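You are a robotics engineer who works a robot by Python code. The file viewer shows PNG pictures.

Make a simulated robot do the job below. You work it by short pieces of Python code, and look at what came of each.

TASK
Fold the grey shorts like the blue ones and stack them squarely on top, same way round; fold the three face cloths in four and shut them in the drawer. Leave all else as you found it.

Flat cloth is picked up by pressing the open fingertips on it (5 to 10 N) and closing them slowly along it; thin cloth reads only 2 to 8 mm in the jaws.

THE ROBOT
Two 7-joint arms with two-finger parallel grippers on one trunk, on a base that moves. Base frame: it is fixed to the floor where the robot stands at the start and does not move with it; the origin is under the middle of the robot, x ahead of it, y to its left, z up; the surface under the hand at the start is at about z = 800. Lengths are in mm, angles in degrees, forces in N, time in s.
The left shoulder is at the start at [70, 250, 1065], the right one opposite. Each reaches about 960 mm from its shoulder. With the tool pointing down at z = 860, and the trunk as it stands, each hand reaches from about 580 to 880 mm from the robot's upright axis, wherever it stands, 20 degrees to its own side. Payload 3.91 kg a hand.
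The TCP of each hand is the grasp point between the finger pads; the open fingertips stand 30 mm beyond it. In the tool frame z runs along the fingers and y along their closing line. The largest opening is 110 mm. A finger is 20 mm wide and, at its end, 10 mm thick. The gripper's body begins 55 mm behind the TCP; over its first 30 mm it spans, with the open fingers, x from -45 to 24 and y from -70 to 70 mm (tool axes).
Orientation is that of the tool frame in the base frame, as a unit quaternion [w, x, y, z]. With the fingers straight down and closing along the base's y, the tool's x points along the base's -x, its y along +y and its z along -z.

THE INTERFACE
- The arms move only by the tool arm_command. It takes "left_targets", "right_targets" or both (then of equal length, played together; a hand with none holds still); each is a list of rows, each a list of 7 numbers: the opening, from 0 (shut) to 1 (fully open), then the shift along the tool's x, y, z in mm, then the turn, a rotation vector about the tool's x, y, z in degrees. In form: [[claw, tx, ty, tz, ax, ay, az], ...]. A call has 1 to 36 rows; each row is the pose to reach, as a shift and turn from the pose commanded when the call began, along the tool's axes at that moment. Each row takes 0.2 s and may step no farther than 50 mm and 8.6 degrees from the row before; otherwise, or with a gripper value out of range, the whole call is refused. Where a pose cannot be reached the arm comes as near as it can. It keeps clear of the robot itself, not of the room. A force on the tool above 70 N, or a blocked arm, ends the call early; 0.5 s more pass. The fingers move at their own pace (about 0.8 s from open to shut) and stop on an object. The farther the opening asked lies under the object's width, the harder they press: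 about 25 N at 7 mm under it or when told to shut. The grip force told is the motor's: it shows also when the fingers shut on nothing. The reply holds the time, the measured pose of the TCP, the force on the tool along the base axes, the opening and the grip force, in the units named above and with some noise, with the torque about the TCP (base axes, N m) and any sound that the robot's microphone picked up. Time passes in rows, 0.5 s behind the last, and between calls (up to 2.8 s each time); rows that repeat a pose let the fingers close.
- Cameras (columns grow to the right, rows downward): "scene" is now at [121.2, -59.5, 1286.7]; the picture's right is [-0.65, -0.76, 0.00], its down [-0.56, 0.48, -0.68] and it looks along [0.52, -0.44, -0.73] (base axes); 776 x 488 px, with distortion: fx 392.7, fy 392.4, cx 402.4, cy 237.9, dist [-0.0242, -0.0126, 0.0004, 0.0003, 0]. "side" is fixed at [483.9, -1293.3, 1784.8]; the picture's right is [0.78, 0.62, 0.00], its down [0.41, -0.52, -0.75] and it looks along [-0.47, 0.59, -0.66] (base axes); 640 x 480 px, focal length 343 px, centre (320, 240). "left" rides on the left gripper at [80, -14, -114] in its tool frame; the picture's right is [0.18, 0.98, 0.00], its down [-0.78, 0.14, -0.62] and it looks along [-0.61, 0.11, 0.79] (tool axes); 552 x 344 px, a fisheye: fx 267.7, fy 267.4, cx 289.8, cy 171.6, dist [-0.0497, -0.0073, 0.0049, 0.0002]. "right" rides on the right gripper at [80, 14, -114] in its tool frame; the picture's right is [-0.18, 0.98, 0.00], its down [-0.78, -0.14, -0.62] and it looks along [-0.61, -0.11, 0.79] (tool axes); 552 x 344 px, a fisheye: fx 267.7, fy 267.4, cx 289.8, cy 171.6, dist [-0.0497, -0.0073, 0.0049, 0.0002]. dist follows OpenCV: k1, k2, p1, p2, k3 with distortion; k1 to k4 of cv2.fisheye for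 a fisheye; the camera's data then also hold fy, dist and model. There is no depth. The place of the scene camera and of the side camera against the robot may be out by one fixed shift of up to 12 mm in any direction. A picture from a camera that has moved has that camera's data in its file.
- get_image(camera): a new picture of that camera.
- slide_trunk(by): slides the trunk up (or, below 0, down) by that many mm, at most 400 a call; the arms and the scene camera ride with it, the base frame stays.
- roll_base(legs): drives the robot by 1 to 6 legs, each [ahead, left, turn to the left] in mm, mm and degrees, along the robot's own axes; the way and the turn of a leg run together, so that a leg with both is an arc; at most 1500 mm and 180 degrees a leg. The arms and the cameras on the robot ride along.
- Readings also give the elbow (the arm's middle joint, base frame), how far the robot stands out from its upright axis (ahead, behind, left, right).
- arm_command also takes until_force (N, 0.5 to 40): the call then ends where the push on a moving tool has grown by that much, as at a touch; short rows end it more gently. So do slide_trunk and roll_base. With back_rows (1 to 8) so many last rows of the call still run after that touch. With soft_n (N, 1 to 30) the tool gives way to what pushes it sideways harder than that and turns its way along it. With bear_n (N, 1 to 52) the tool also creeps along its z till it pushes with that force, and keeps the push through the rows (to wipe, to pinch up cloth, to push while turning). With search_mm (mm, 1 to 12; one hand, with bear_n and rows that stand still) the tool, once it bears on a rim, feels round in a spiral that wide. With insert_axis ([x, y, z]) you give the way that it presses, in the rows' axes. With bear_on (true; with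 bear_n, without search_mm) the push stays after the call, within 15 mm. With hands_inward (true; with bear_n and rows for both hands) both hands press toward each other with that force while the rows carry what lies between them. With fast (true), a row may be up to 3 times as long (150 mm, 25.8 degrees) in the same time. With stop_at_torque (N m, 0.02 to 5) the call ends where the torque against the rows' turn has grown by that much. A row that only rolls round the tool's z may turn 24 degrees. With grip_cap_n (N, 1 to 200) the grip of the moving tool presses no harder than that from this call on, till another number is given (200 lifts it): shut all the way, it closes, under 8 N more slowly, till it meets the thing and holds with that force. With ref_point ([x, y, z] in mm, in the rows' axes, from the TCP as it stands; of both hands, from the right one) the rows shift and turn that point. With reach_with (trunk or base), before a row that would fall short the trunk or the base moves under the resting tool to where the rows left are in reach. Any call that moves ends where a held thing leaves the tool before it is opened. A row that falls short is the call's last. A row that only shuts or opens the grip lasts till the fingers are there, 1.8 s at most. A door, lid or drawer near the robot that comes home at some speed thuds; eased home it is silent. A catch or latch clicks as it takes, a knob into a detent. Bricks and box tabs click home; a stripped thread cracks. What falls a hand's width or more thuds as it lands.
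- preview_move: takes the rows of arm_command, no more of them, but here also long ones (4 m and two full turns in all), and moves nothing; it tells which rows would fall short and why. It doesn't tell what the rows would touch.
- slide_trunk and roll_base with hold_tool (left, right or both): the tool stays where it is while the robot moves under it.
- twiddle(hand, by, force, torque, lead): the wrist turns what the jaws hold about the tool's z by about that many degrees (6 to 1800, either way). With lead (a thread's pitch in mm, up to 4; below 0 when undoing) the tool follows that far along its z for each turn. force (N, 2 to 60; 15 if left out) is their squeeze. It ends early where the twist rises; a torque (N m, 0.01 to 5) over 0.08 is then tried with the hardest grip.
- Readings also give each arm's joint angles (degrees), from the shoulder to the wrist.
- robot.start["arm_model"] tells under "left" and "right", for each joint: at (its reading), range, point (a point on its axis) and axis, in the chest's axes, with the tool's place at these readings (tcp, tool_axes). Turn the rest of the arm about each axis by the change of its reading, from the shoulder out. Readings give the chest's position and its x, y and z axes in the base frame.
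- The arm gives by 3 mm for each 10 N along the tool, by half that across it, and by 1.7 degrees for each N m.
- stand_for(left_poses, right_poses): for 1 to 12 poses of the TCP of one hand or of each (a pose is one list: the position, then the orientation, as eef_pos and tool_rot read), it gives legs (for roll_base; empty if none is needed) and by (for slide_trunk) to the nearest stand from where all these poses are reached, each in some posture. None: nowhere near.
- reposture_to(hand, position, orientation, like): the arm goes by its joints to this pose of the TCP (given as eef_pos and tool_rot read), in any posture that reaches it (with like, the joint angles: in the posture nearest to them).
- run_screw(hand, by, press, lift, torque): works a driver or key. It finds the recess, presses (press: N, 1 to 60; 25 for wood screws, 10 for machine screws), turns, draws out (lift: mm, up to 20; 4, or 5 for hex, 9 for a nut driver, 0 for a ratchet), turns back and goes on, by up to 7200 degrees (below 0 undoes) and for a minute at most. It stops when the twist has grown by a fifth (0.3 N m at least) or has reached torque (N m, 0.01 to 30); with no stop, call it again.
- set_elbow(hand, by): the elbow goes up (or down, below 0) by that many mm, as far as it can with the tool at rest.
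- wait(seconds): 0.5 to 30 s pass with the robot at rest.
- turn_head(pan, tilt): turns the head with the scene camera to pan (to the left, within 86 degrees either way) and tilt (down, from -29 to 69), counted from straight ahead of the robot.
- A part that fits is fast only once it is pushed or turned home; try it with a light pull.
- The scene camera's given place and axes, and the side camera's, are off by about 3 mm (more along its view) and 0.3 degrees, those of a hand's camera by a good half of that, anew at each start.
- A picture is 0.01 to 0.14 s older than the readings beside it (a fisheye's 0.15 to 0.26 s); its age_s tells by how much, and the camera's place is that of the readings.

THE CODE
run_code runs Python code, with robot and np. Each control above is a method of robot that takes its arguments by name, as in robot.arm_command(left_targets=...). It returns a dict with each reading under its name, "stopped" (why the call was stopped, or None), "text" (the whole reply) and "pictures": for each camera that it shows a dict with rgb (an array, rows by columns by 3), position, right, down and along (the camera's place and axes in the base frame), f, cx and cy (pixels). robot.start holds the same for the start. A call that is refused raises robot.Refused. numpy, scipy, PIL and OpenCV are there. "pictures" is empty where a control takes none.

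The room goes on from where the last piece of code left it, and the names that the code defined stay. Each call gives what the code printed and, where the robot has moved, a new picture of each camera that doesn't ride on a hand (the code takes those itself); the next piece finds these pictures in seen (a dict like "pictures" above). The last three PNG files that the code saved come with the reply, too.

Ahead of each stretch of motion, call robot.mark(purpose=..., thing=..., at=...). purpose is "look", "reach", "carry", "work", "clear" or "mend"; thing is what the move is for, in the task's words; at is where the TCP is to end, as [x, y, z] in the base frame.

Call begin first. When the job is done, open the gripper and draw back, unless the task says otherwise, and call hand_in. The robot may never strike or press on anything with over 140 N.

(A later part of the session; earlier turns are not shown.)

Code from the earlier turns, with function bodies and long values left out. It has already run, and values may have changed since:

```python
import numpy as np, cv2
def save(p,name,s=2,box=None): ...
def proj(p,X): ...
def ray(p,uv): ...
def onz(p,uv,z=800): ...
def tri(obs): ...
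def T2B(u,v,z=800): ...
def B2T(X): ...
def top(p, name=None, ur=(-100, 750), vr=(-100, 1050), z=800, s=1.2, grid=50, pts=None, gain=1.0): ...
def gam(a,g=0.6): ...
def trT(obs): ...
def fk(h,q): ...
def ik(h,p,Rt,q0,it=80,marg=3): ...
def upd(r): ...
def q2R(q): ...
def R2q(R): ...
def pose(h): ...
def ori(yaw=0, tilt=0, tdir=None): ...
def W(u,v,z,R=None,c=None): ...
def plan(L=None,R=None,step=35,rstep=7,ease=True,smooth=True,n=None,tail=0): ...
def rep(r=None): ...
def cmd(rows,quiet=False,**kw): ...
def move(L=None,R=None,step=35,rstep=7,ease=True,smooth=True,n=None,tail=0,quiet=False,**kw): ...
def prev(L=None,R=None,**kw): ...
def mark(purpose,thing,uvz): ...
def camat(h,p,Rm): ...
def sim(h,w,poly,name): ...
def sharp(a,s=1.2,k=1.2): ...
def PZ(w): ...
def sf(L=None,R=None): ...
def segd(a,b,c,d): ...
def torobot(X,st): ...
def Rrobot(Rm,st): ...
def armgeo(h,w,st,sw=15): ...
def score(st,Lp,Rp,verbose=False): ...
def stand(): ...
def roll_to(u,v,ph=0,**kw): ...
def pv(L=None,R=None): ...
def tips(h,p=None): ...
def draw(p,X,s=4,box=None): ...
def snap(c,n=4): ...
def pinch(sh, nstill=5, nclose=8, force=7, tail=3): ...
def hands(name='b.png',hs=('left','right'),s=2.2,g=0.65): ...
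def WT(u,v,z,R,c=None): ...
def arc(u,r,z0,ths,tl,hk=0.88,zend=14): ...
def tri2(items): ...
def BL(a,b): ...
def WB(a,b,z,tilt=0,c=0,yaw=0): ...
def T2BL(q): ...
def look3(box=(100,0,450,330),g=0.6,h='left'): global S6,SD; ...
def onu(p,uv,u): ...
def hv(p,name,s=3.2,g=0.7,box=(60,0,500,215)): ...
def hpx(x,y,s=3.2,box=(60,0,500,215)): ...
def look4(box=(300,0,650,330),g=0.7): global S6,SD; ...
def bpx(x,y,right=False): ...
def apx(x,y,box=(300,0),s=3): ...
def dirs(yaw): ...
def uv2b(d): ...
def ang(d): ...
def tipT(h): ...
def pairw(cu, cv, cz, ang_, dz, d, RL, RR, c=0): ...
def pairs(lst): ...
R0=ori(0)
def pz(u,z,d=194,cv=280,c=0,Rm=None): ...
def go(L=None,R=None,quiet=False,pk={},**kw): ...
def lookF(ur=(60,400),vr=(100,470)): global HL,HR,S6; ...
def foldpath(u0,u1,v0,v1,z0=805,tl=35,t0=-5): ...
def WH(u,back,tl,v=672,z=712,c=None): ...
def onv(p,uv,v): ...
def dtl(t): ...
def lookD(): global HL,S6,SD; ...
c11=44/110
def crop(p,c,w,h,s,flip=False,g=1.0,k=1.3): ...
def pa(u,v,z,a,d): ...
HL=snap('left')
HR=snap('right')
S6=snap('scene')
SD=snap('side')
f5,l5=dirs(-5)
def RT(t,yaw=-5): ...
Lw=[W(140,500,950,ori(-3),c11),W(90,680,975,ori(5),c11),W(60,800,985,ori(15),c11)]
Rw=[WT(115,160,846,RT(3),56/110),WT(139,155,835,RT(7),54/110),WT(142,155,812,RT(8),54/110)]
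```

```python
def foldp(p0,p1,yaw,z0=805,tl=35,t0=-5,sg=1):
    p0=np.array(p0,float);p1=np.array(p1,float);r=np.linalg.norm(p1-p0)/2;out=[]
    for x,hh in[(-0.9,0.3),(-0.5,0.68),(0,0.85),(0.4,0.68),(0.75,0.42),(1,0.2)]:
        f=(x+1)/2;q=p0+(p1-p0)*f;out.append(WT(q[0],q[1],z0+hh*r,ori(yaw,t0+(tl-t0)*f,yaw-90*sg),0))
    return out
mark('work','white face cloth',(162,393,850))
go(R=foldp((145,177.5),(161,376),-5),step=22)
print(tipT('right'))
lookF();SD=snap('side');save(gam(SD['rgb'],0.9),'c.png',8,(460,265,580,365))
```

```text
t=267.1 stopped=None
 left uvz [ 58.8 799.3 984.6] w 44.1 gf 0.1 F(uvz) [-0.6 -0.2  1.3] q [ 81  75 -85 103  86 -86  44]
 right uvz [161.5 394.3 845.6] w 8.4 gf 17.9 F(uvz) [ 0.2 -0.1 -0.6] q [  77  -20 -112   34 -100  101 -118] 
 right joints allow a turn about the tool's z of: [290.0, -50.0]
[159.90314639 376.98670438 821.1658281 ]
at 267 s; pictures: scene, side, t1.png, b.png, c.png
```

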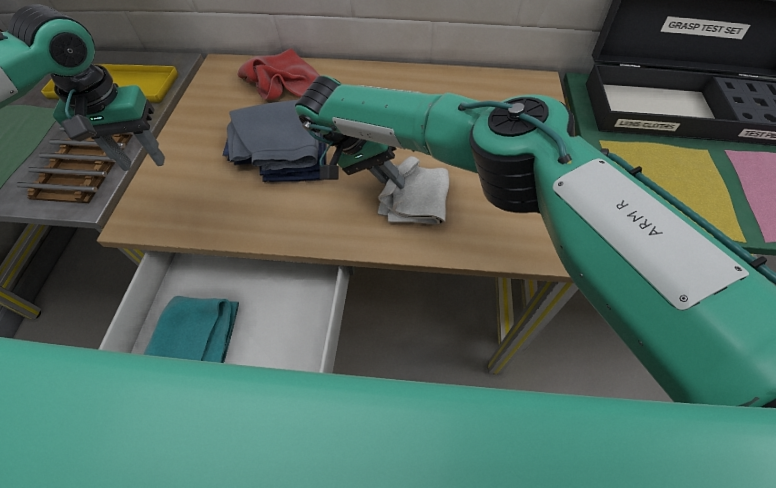

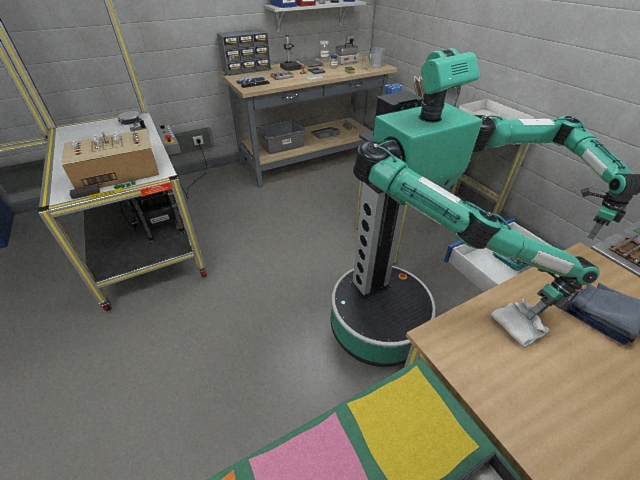

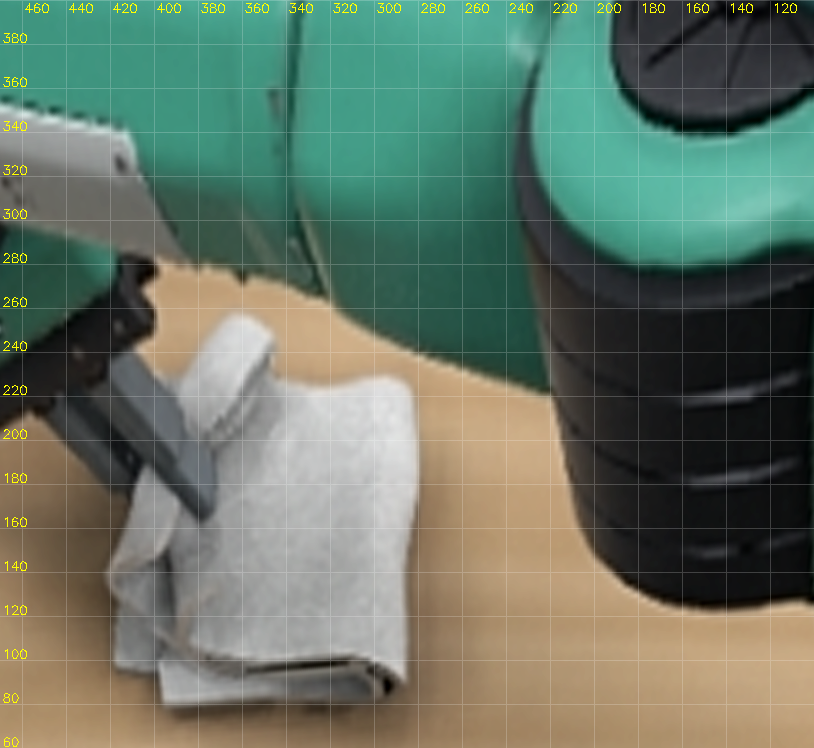

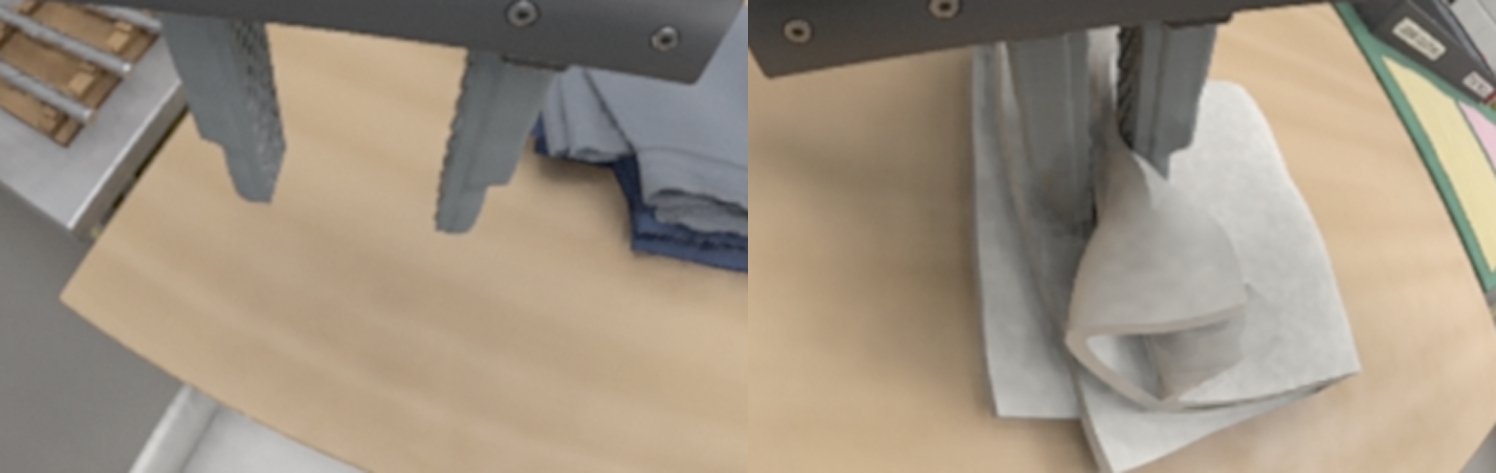

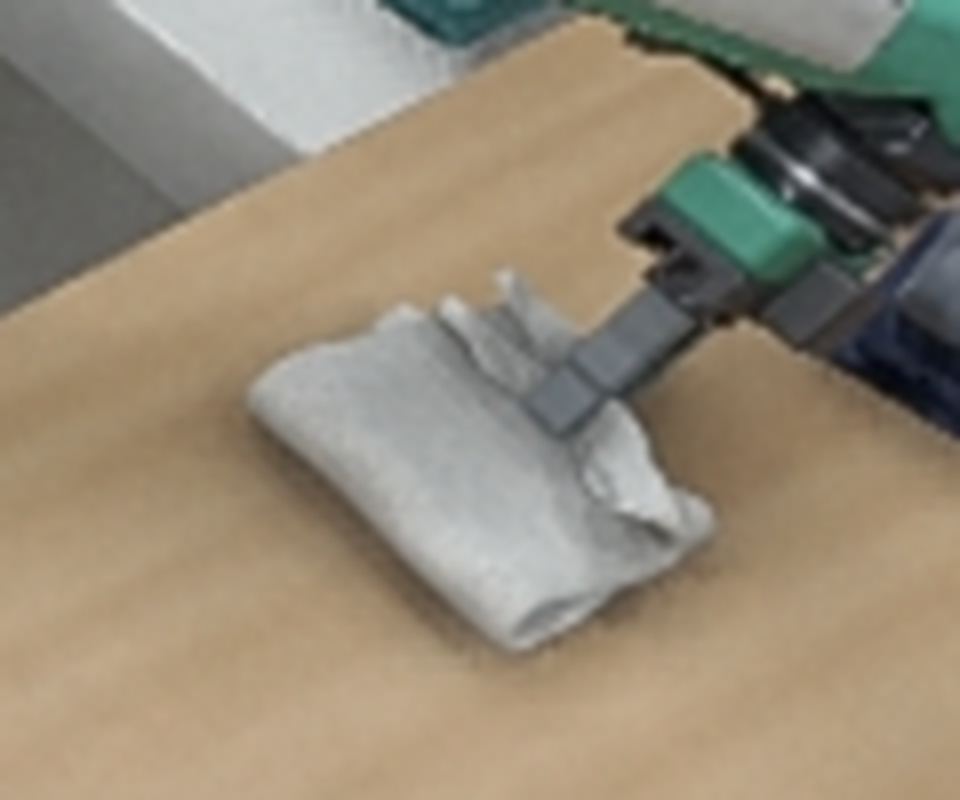

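```python
mark('clear','white face cloth',(165,440,905))
def RL5(t): return ori(-5,t,-95)
go(R=[WT(160.5,381,830,RL5(30),30/110),WT(162.5,405,829,RL5(20),30/110),WT(165,432,829,RL5(12),30/110),WT(166,446,842,RL5(6),36/110),WT(163,425,880,RL5(0),50/110)],step=18)
lookF();SD=snap('side');save(gam(SD['rgb'],0.9),'c.png',8,(460,265,580,365))
```

```text
t=270.4 stopped=None
 left uvz [ 58.7 799.4 984.6] w 44.1 gf 0.0 F(uvz) [-0.3 -0.1  1. ] q [ 81  75 -85 103  86 -86  44]
 right uvz [163.1 424.1 909.2] w 50.4 gf 0.1 F(uvz) [ 0.2 -0.   0.2] q [  82    0  -96   64  -95   81 -110] 
 right joints allow a turn about the tool's z of: [280.0, -60.0]
at 270 s; pictures: scene, side, t1.png, b.png, c.png
```

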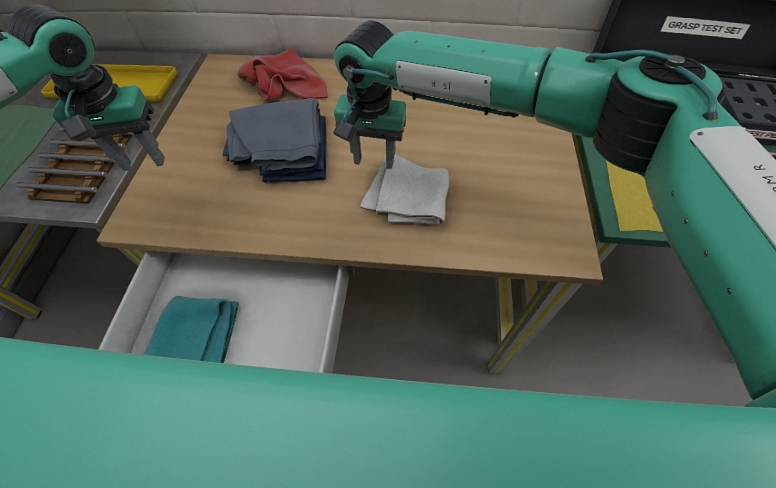

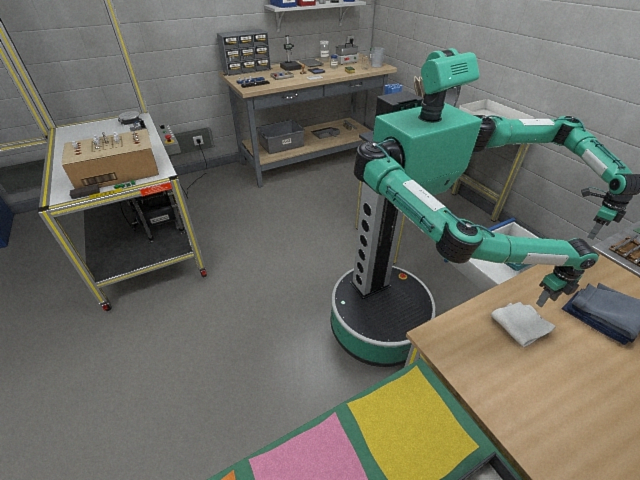

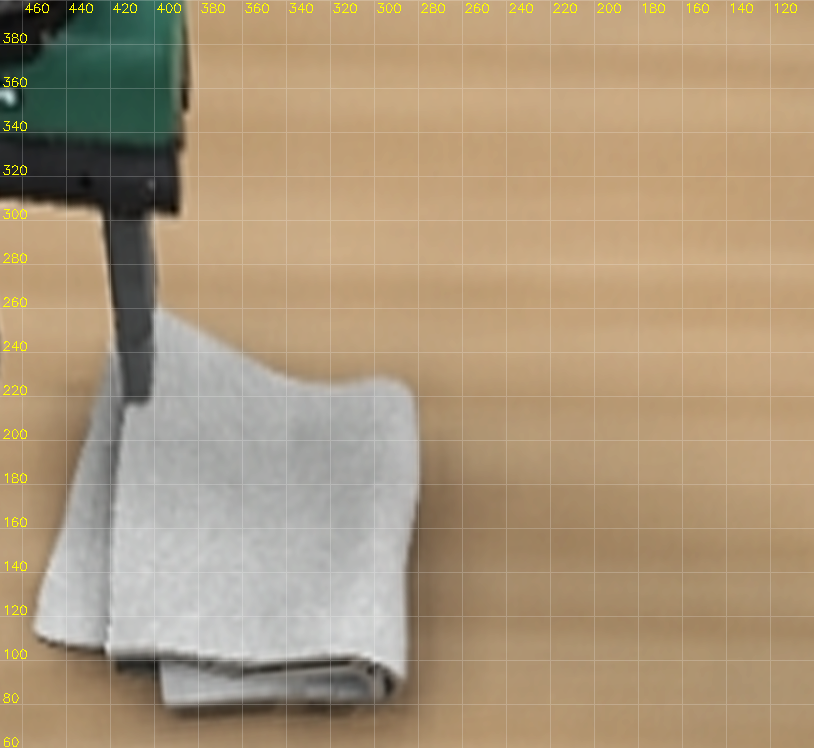

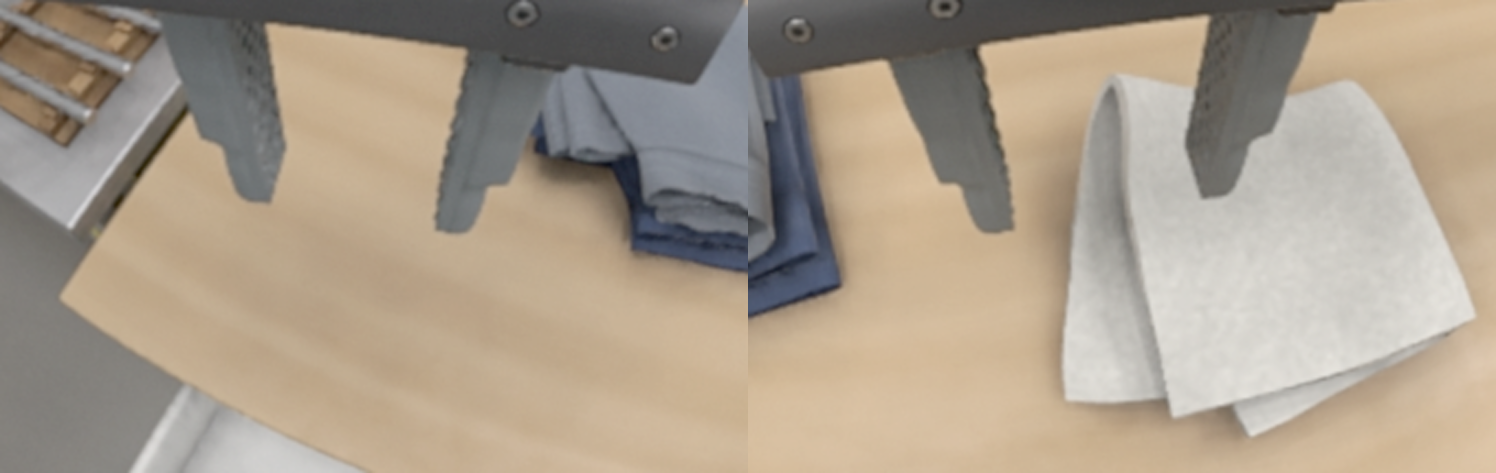

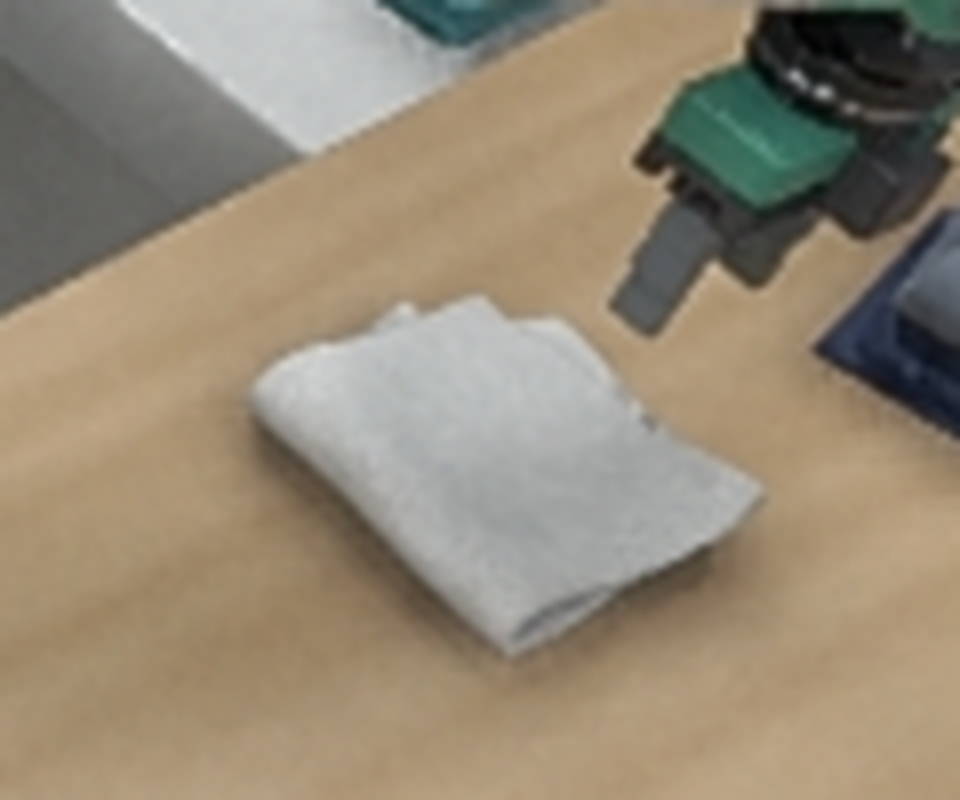

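```python
for nm,(x,y),z in [('fold near',(1474,316),815),('fold mid',(1420,185),815),('fold far',(1358,85),818),('L3',(1065,401),803),('L4',(1171,416),820),('L2',(1251,436),808),('farleft',(1112,76),835)]:
    print(nm,np.round(B2T(onz(HR,np.array([bpx(x,y,True)]),z)),1))
pv(R=[WT(157,305,812,RT(10,-3)),WT(140,340,940,RT(0,-3)),WT(-70,600,930,RT(0,0)),WT(-135,660,810,RT(0,0)),WT(-135,600,756,RT(8,0)),WT(-135,548,705,RT(14,0))])
```

```text
fold near [[ 85.1 282.2 815. ]]
fold mid [[152.  277.2 815. ]]
fold far [[210.3 281.8 818. ]]
L3 [[114.9 449.7 803. ]]
L4 [[ 97.5 416.4 820. ]]
L2 [[ 80.7 389.5 808. ]]
farleft [[232.6 399.6 835. ]]
right hand would fall short: row 4, 5 (row 4: the arm would meet the robot's body; short by 95.0 mm and 0.0 degrees; another posture of the arm reaches the last pose; with reach_with the robot looks for a place from which the rows are in reach)
at 270 s; pictures: scene, side
```

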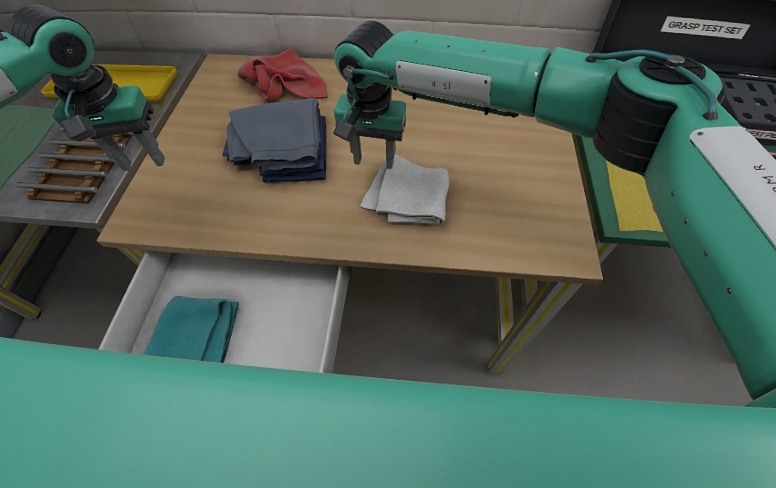

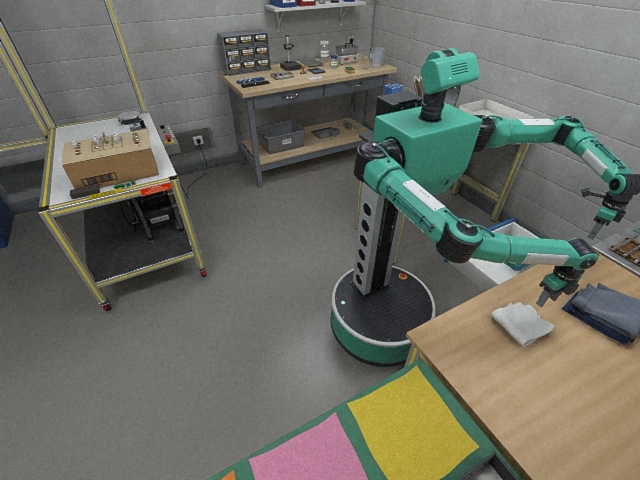

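```python
pv(L=[WT(152,301,815,RT(10,0)),WT(140,340,940,RT(0,0)),WT(-70,600,930,RT(0,0)),WT(-135,660,810,RT(0,0)),WT(-135,600,756,RT(8,0)),WT(-135,548,705,RT(14,0))])
mark('reach','white face cloth',(152,296,850))
Lw=[W(90,660,975,ori(8),c11),W(130,460,950,ori(2),52/110),WT(151,320,880,RT(7,0),58/110),WT(152,301,838,RT(10,0),58/110)]
Rw=[W(150,290,935,ori(-5),c11),W(130,110,945,ori(-5),c11),W(115,-10,945,ori(-5),c11),W(110,-40,945,ori(-5),c11)]
go(L=Lw,R=Rw,step=45)
hands(hs=('left',));hv(HL,'a.png',g=0.9)
```

```text
left hand would fall short: row 1, 2, 3 (row 1: the arm would meet the other arm; short by 232.0 mm and 8.0 degrees; another posture of the arm reaches the last pose; with reach_with the robot looks for a place from which the rows are in reach)
t=274.7 stopped=None
 left uvz [151.1 296.1 867.2] w 58.2 gf 0.1 F(uvz) [-0.1 -0.1  0.7] q [ 77   5 -95  70  75 -89  67]
 right uvz [110.4 -39.5 944.6] w 44.3 gf 0.1 F(uvz) [0.1 0.2 0.1] q [  85   59  -96   99  -94   80 -135] 
 left joints allow a turn about the tool's z of: [240.0, -110.0] | right joints allow a turn about the tool's z of: [300.0, -30.0]
at 275 s; pictures: scene, side, b.png, a.png
```

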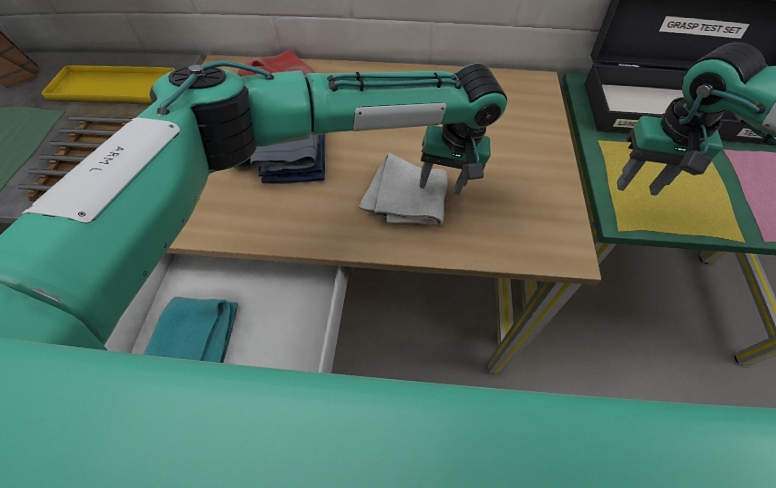

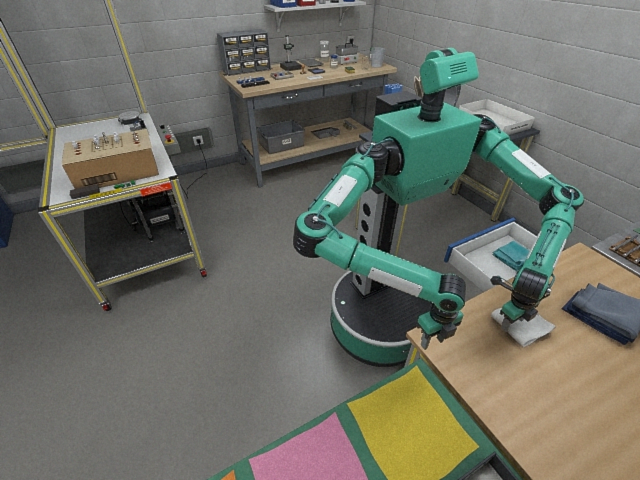

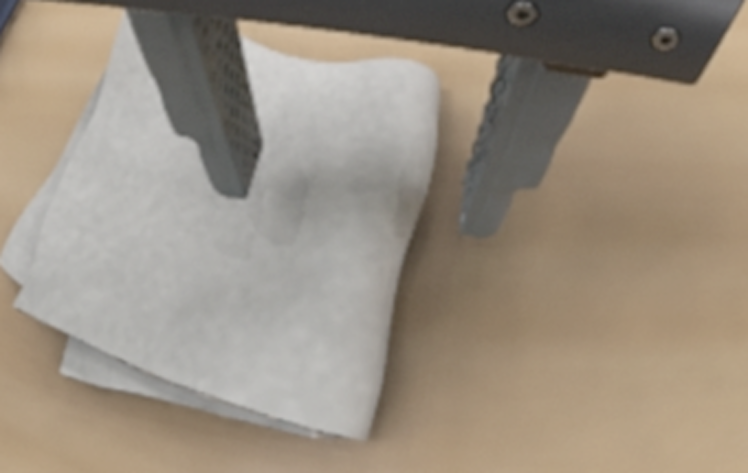

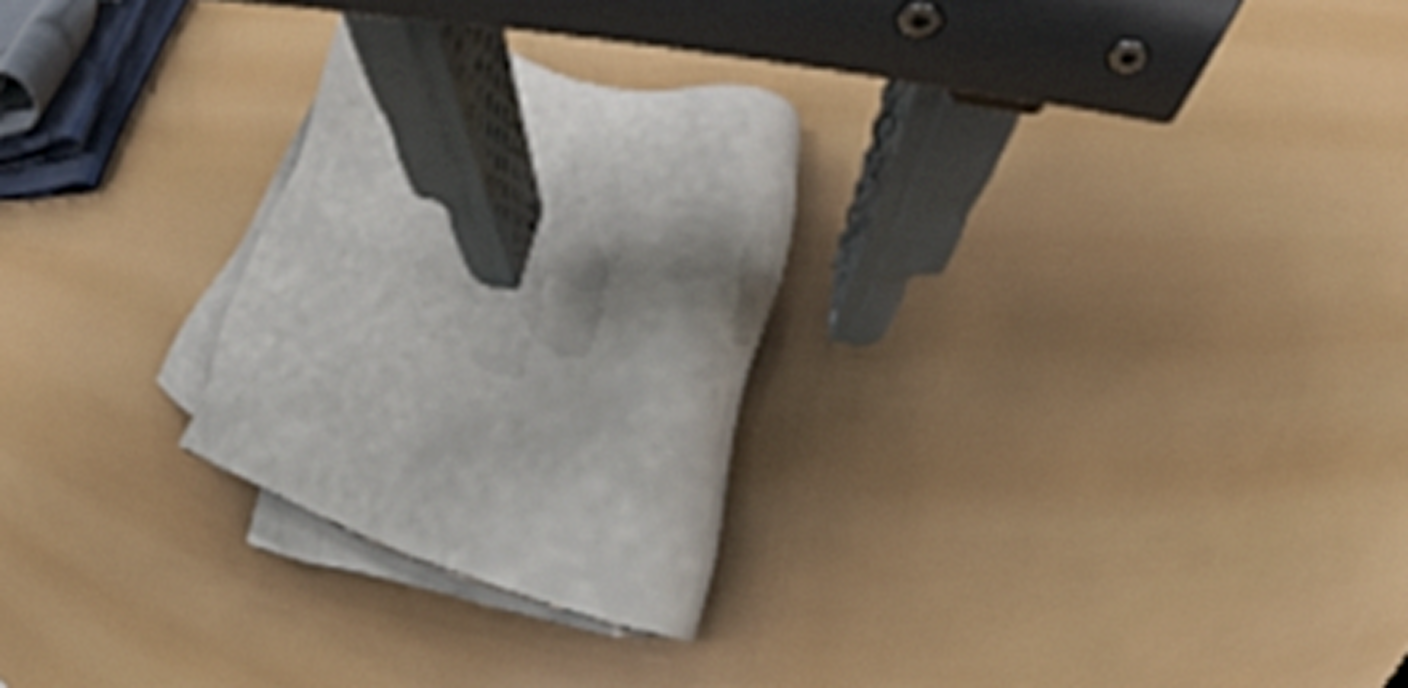

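```python
for (x,y),z in [((765,320),812),((790,220),814),((738,420),812),((695,638),812),((800,125),816)]:
    print(np.round(B2T(onz(HL,np.array([hpx(x,y)]),z)),1))
pv(L=[WT(152,301,815,RT(10,0)),WT(140,340,940,RT(0,0)),WT(-70,600,930,RT(0,0)),WT(-135,660,810,RT(0,0)),WT(-135,600,756,RT(8,0)),WT(-135,548,705,RT(14,0))])
```

```text
[[153.2 284.6 812. ]]
[[178.1 281.8 814. ]]
[[129.7 287.  812. ]]
[[ 82.9 287.6 812. ]]
[[204.6 281.9 816. ]]
every row is in reach
at 275 s; pictures: scene, side
```

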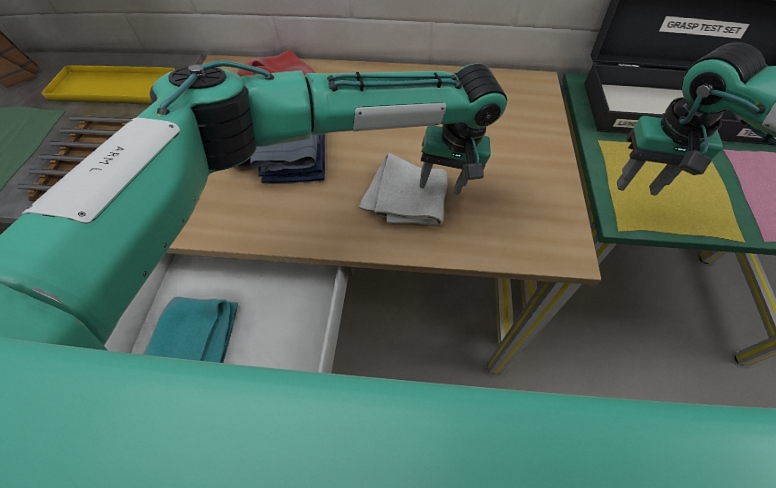

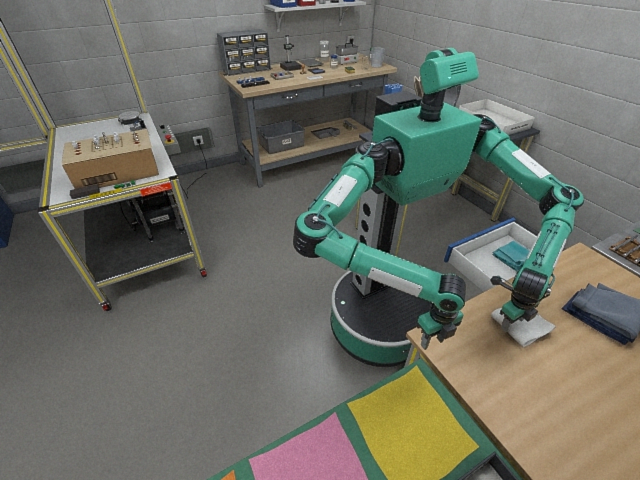

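```python
mark('reach','white face cloth',(152,321,840))
go(L=[WT(152,307,815,RT(10,0),58/110)],step=14)
r=pinch({'left':uv2b(np.array([0,17.]))},nstill=4,nclose=8,force=8)
print(tipT('left'))
hands(hs=('left',));hv(HL,'a.png',g=0.9)
```

```text
t=275.9 stopped=None
 left uvz [152.2 302.1 844.3] w 58.2 gf 0.0 F(uvz) [-0.5 -0.2  1. ] q [ 76   5 -97  69  75 -86  66]
 right uvz [110.2 -39.6 944.4] w 44.3 gf 0.0 F(uvz) [0.  0.2 0. ] q [  86   59  -96   99  -94   80 -135] 
 left joints allow a turn about the tool's z of: [240.0, -110.0]
t=279.0 stopped=None
 left uvz [152.5 319.4 840.4] w 9.9 gf 25.0 F(uvz) [ 0.  -2.8  7.9] q [ 75   8 -97  71  74 -86  66]
 right uvz [110.1 -39.8 944.3] w 44.3 gf 0.0 F(uvz) [0.1 0.1 0.2] q [  86   59  -96   99  -94   80 -135] 
 left joints allow a turn about the tool's z of: [230.0, -110.0]
[152.64459338 324.43495206 810.82473048]
at 279 s; pictures: scene, side, b.png, a.png
```

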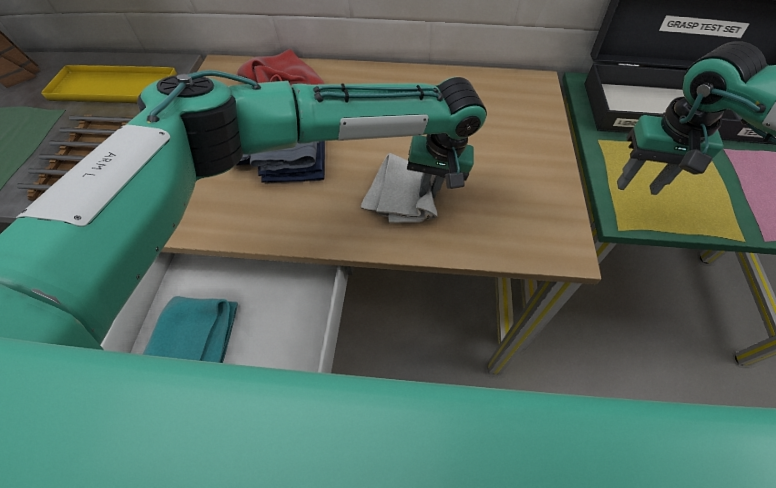

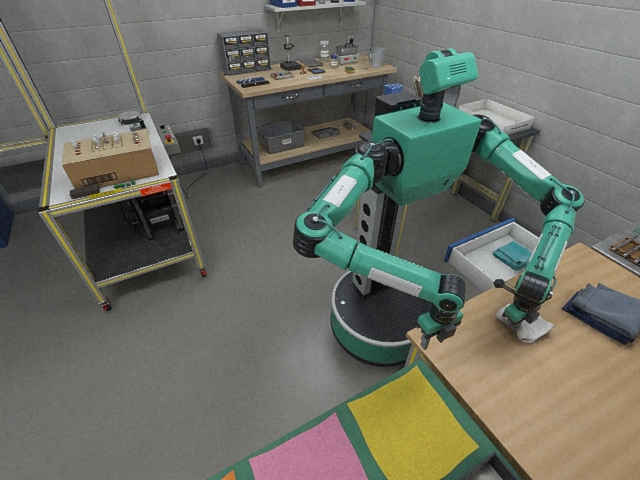

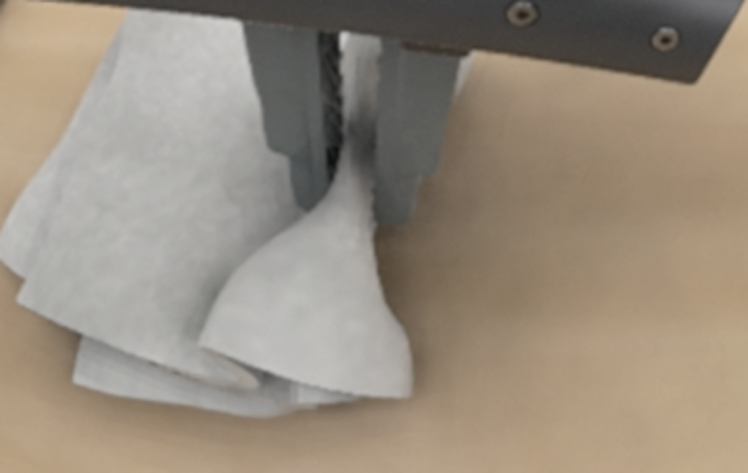

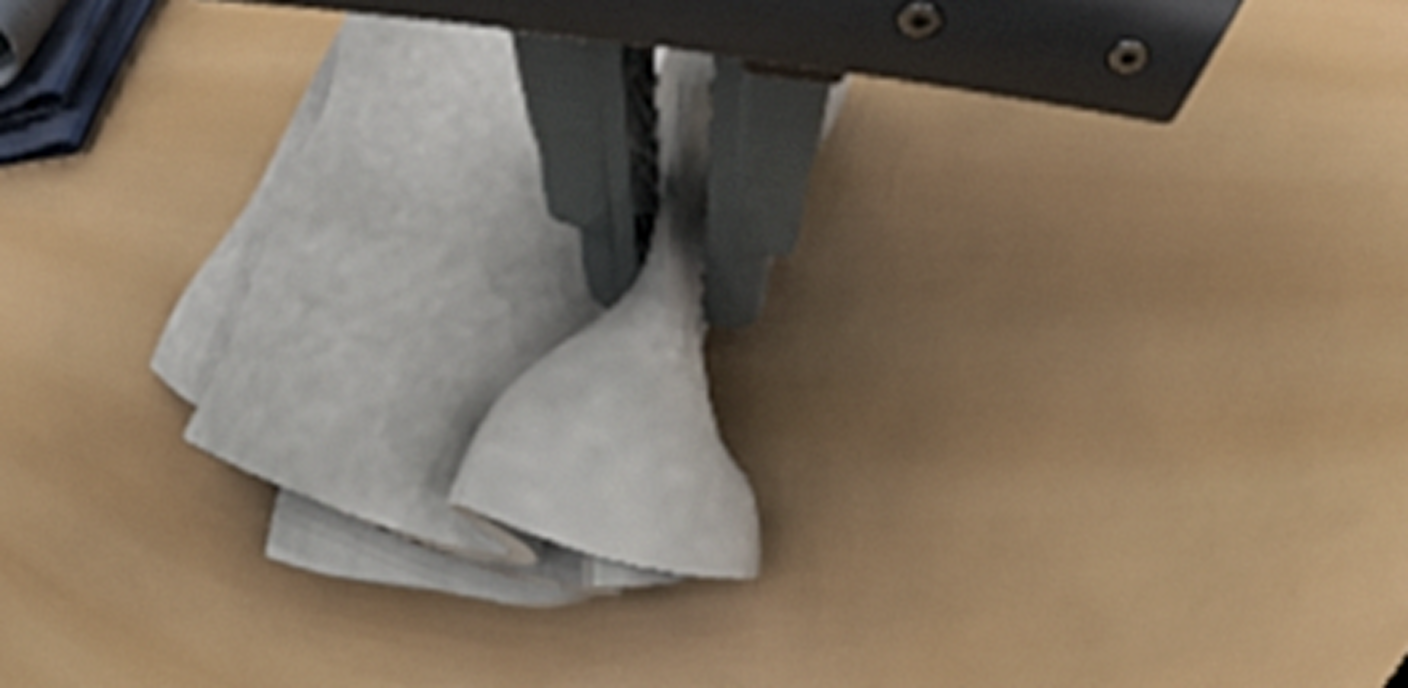

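```python
mark('carry','white face cloth',(-135,548,733))
go(L=[WT(152,338,850,RT(8,0),0),WT(148,380,915,RT(4,0),0),WT(100,440,950,R0,0),WT(-40,560,950,R0,0),WT(-125,625,905,R0,0)],step=32)
lookD()
```

```text
t=283.8 stopped=None
 left uvz [-125.3  624.   935. ] w 9.7 gf 24.5 F(uvz) [-0.1 -0.6  0.4] q [ 73  74 -92 141  73 -82  68]
 right uvz [110.3 -38.7 944.1] w 44.3 gf 0.1 F(uvz) [0.1 0.1 0. ] q [  85   59  -96   99  -94   80 -135] 
 left joints allow a turn about the tool's z of: [240.0, -100.0]
at 284 s; pictures: scene, side, a.png, c.png, b.png
```

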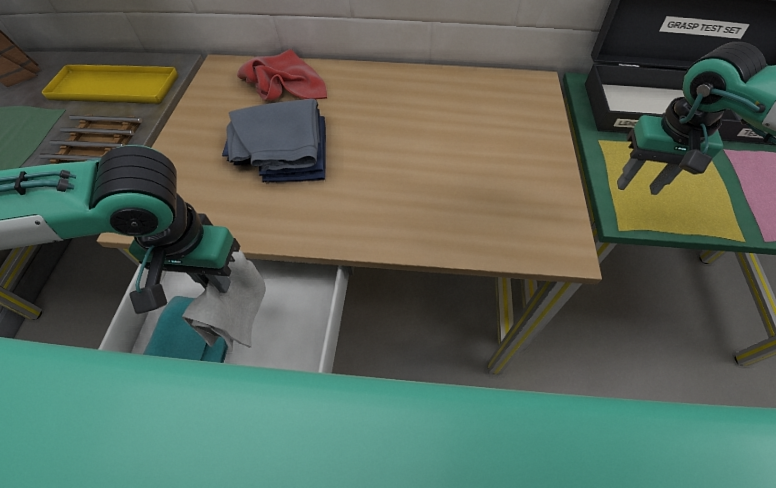

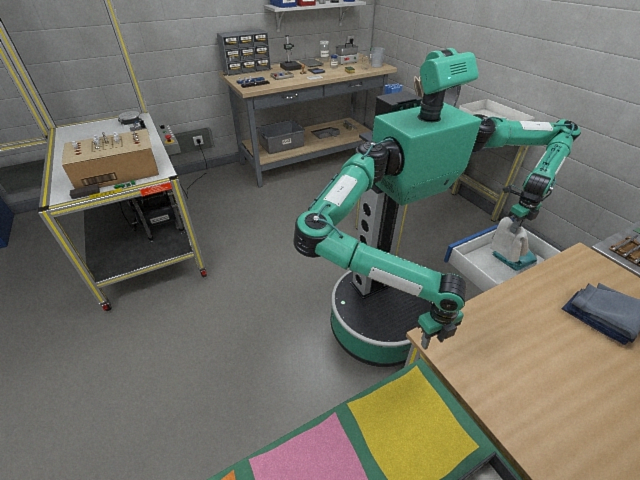

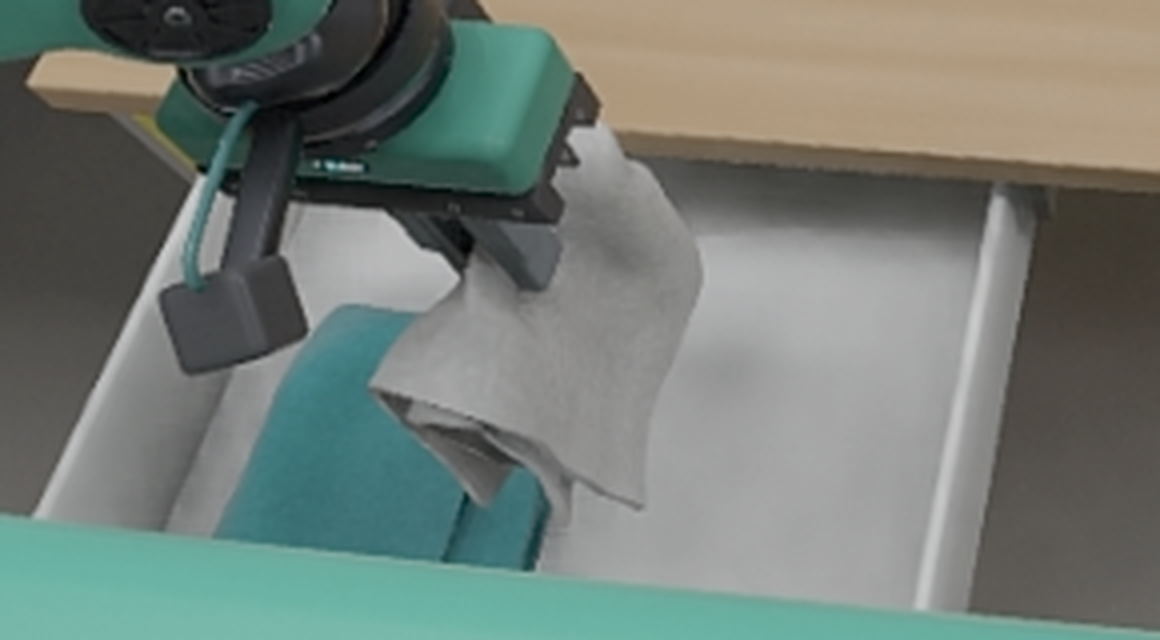

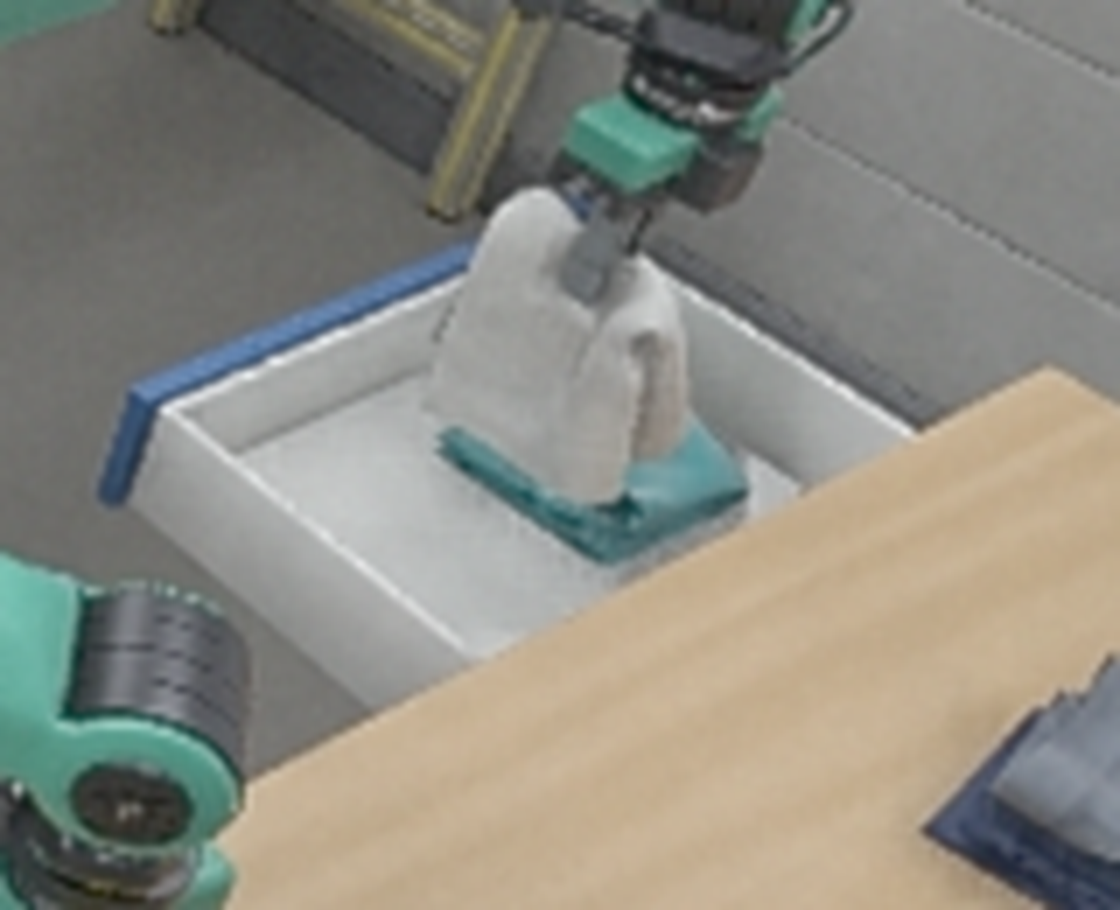

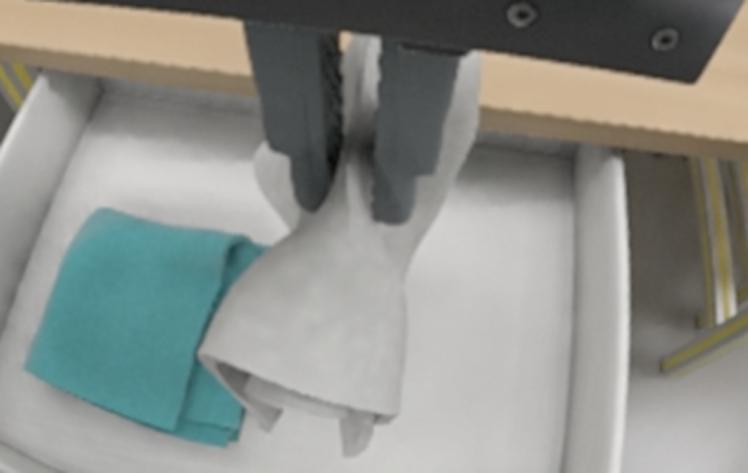

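```python
SD=snap('side')
def sp(x,y): return (90+(x+.5)/4-.5,220+(y+.5)/4-.5)
def dp(x,y): return (430+(x+.5)/7-.5,190+(y+.5)/7-.5)
print('bottom near',trT([(S6,sp(642,507)),(HL,bpx(398,416))]),trT([(S6,sp(642,507)),(SD,dp(424,410))]))
print('mid near',trT([(S6,sp(565,525)),(HL,bpx(352,455))]))
print('top near',trT([(S6,sp(485,505)),(HL,bpx(268,431))]))
print('fold near',trT([(S6,sp(372,386)),(HL,bpx(200,352))]))
for z in (790,800,810,820): print(z,np.round(B2T(onz(SD,np.array([dp(600,503)]),z)),1))
```

```text
bottom near (array([-178.3,  594.8,  789.6]), array([2.3, 2.3])) (array([-174.8,  603.8,  774.9]), array([2.5, 2.5]))
mid near (array([-198.7,  610.1,  821.4]), array([0.5, 0.5]))
top near (array([-195.5,  641.8,  826.4]), array([0.2, 0.2]))
fold near (array([-184.7,  645.9,  921.5]), array([0.3, 0.3]))
790 [[-58.5 614.9 790. ]]
800 [[-53.5 603.  800. ]]
810 [[-48.4 591.1 810. ]]
820 [[-43.4 579.1 820. ]]
at 284 s; pictures: none, as the robot has not moved
```

```python
mark('carry','white face cloth',(-132,542,735))
go(L=[WT(-132,668,850,RT(12,0),0),WT(-132,676,803,RT(18,0),0),WT(-132,640,792,RT(18,0),0),WT(-132,603,770,RT(18,0),0),WT(-132,572,737,RT(18,0),0),WT(-132,551,709,RT(16,0),0)],step=22)
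print(tipT('left'));lookD()
```

```text
t=287.6 stopped=None
 left uvz [-131.8  542.2  737.5] w 9.7 gf 24.2 F(uvz) [-0.2  0.   0.8] q [  55   44 -105  121   46  -89   88]
 right uvz [110.1 -39.3 943.8] w 44.3 gf 0.1 F(uvz) [ 0.2  0.2 -0.1] q [  85   59  -96   99  -94   80 -135] 
 left joints allow a turn about the tool's z of: [280.0, -170.0]
[-131.84437045  550.59147829  708.68605502]
at 288 s; pictures: scene, side, a.png, c.png, b.png
```

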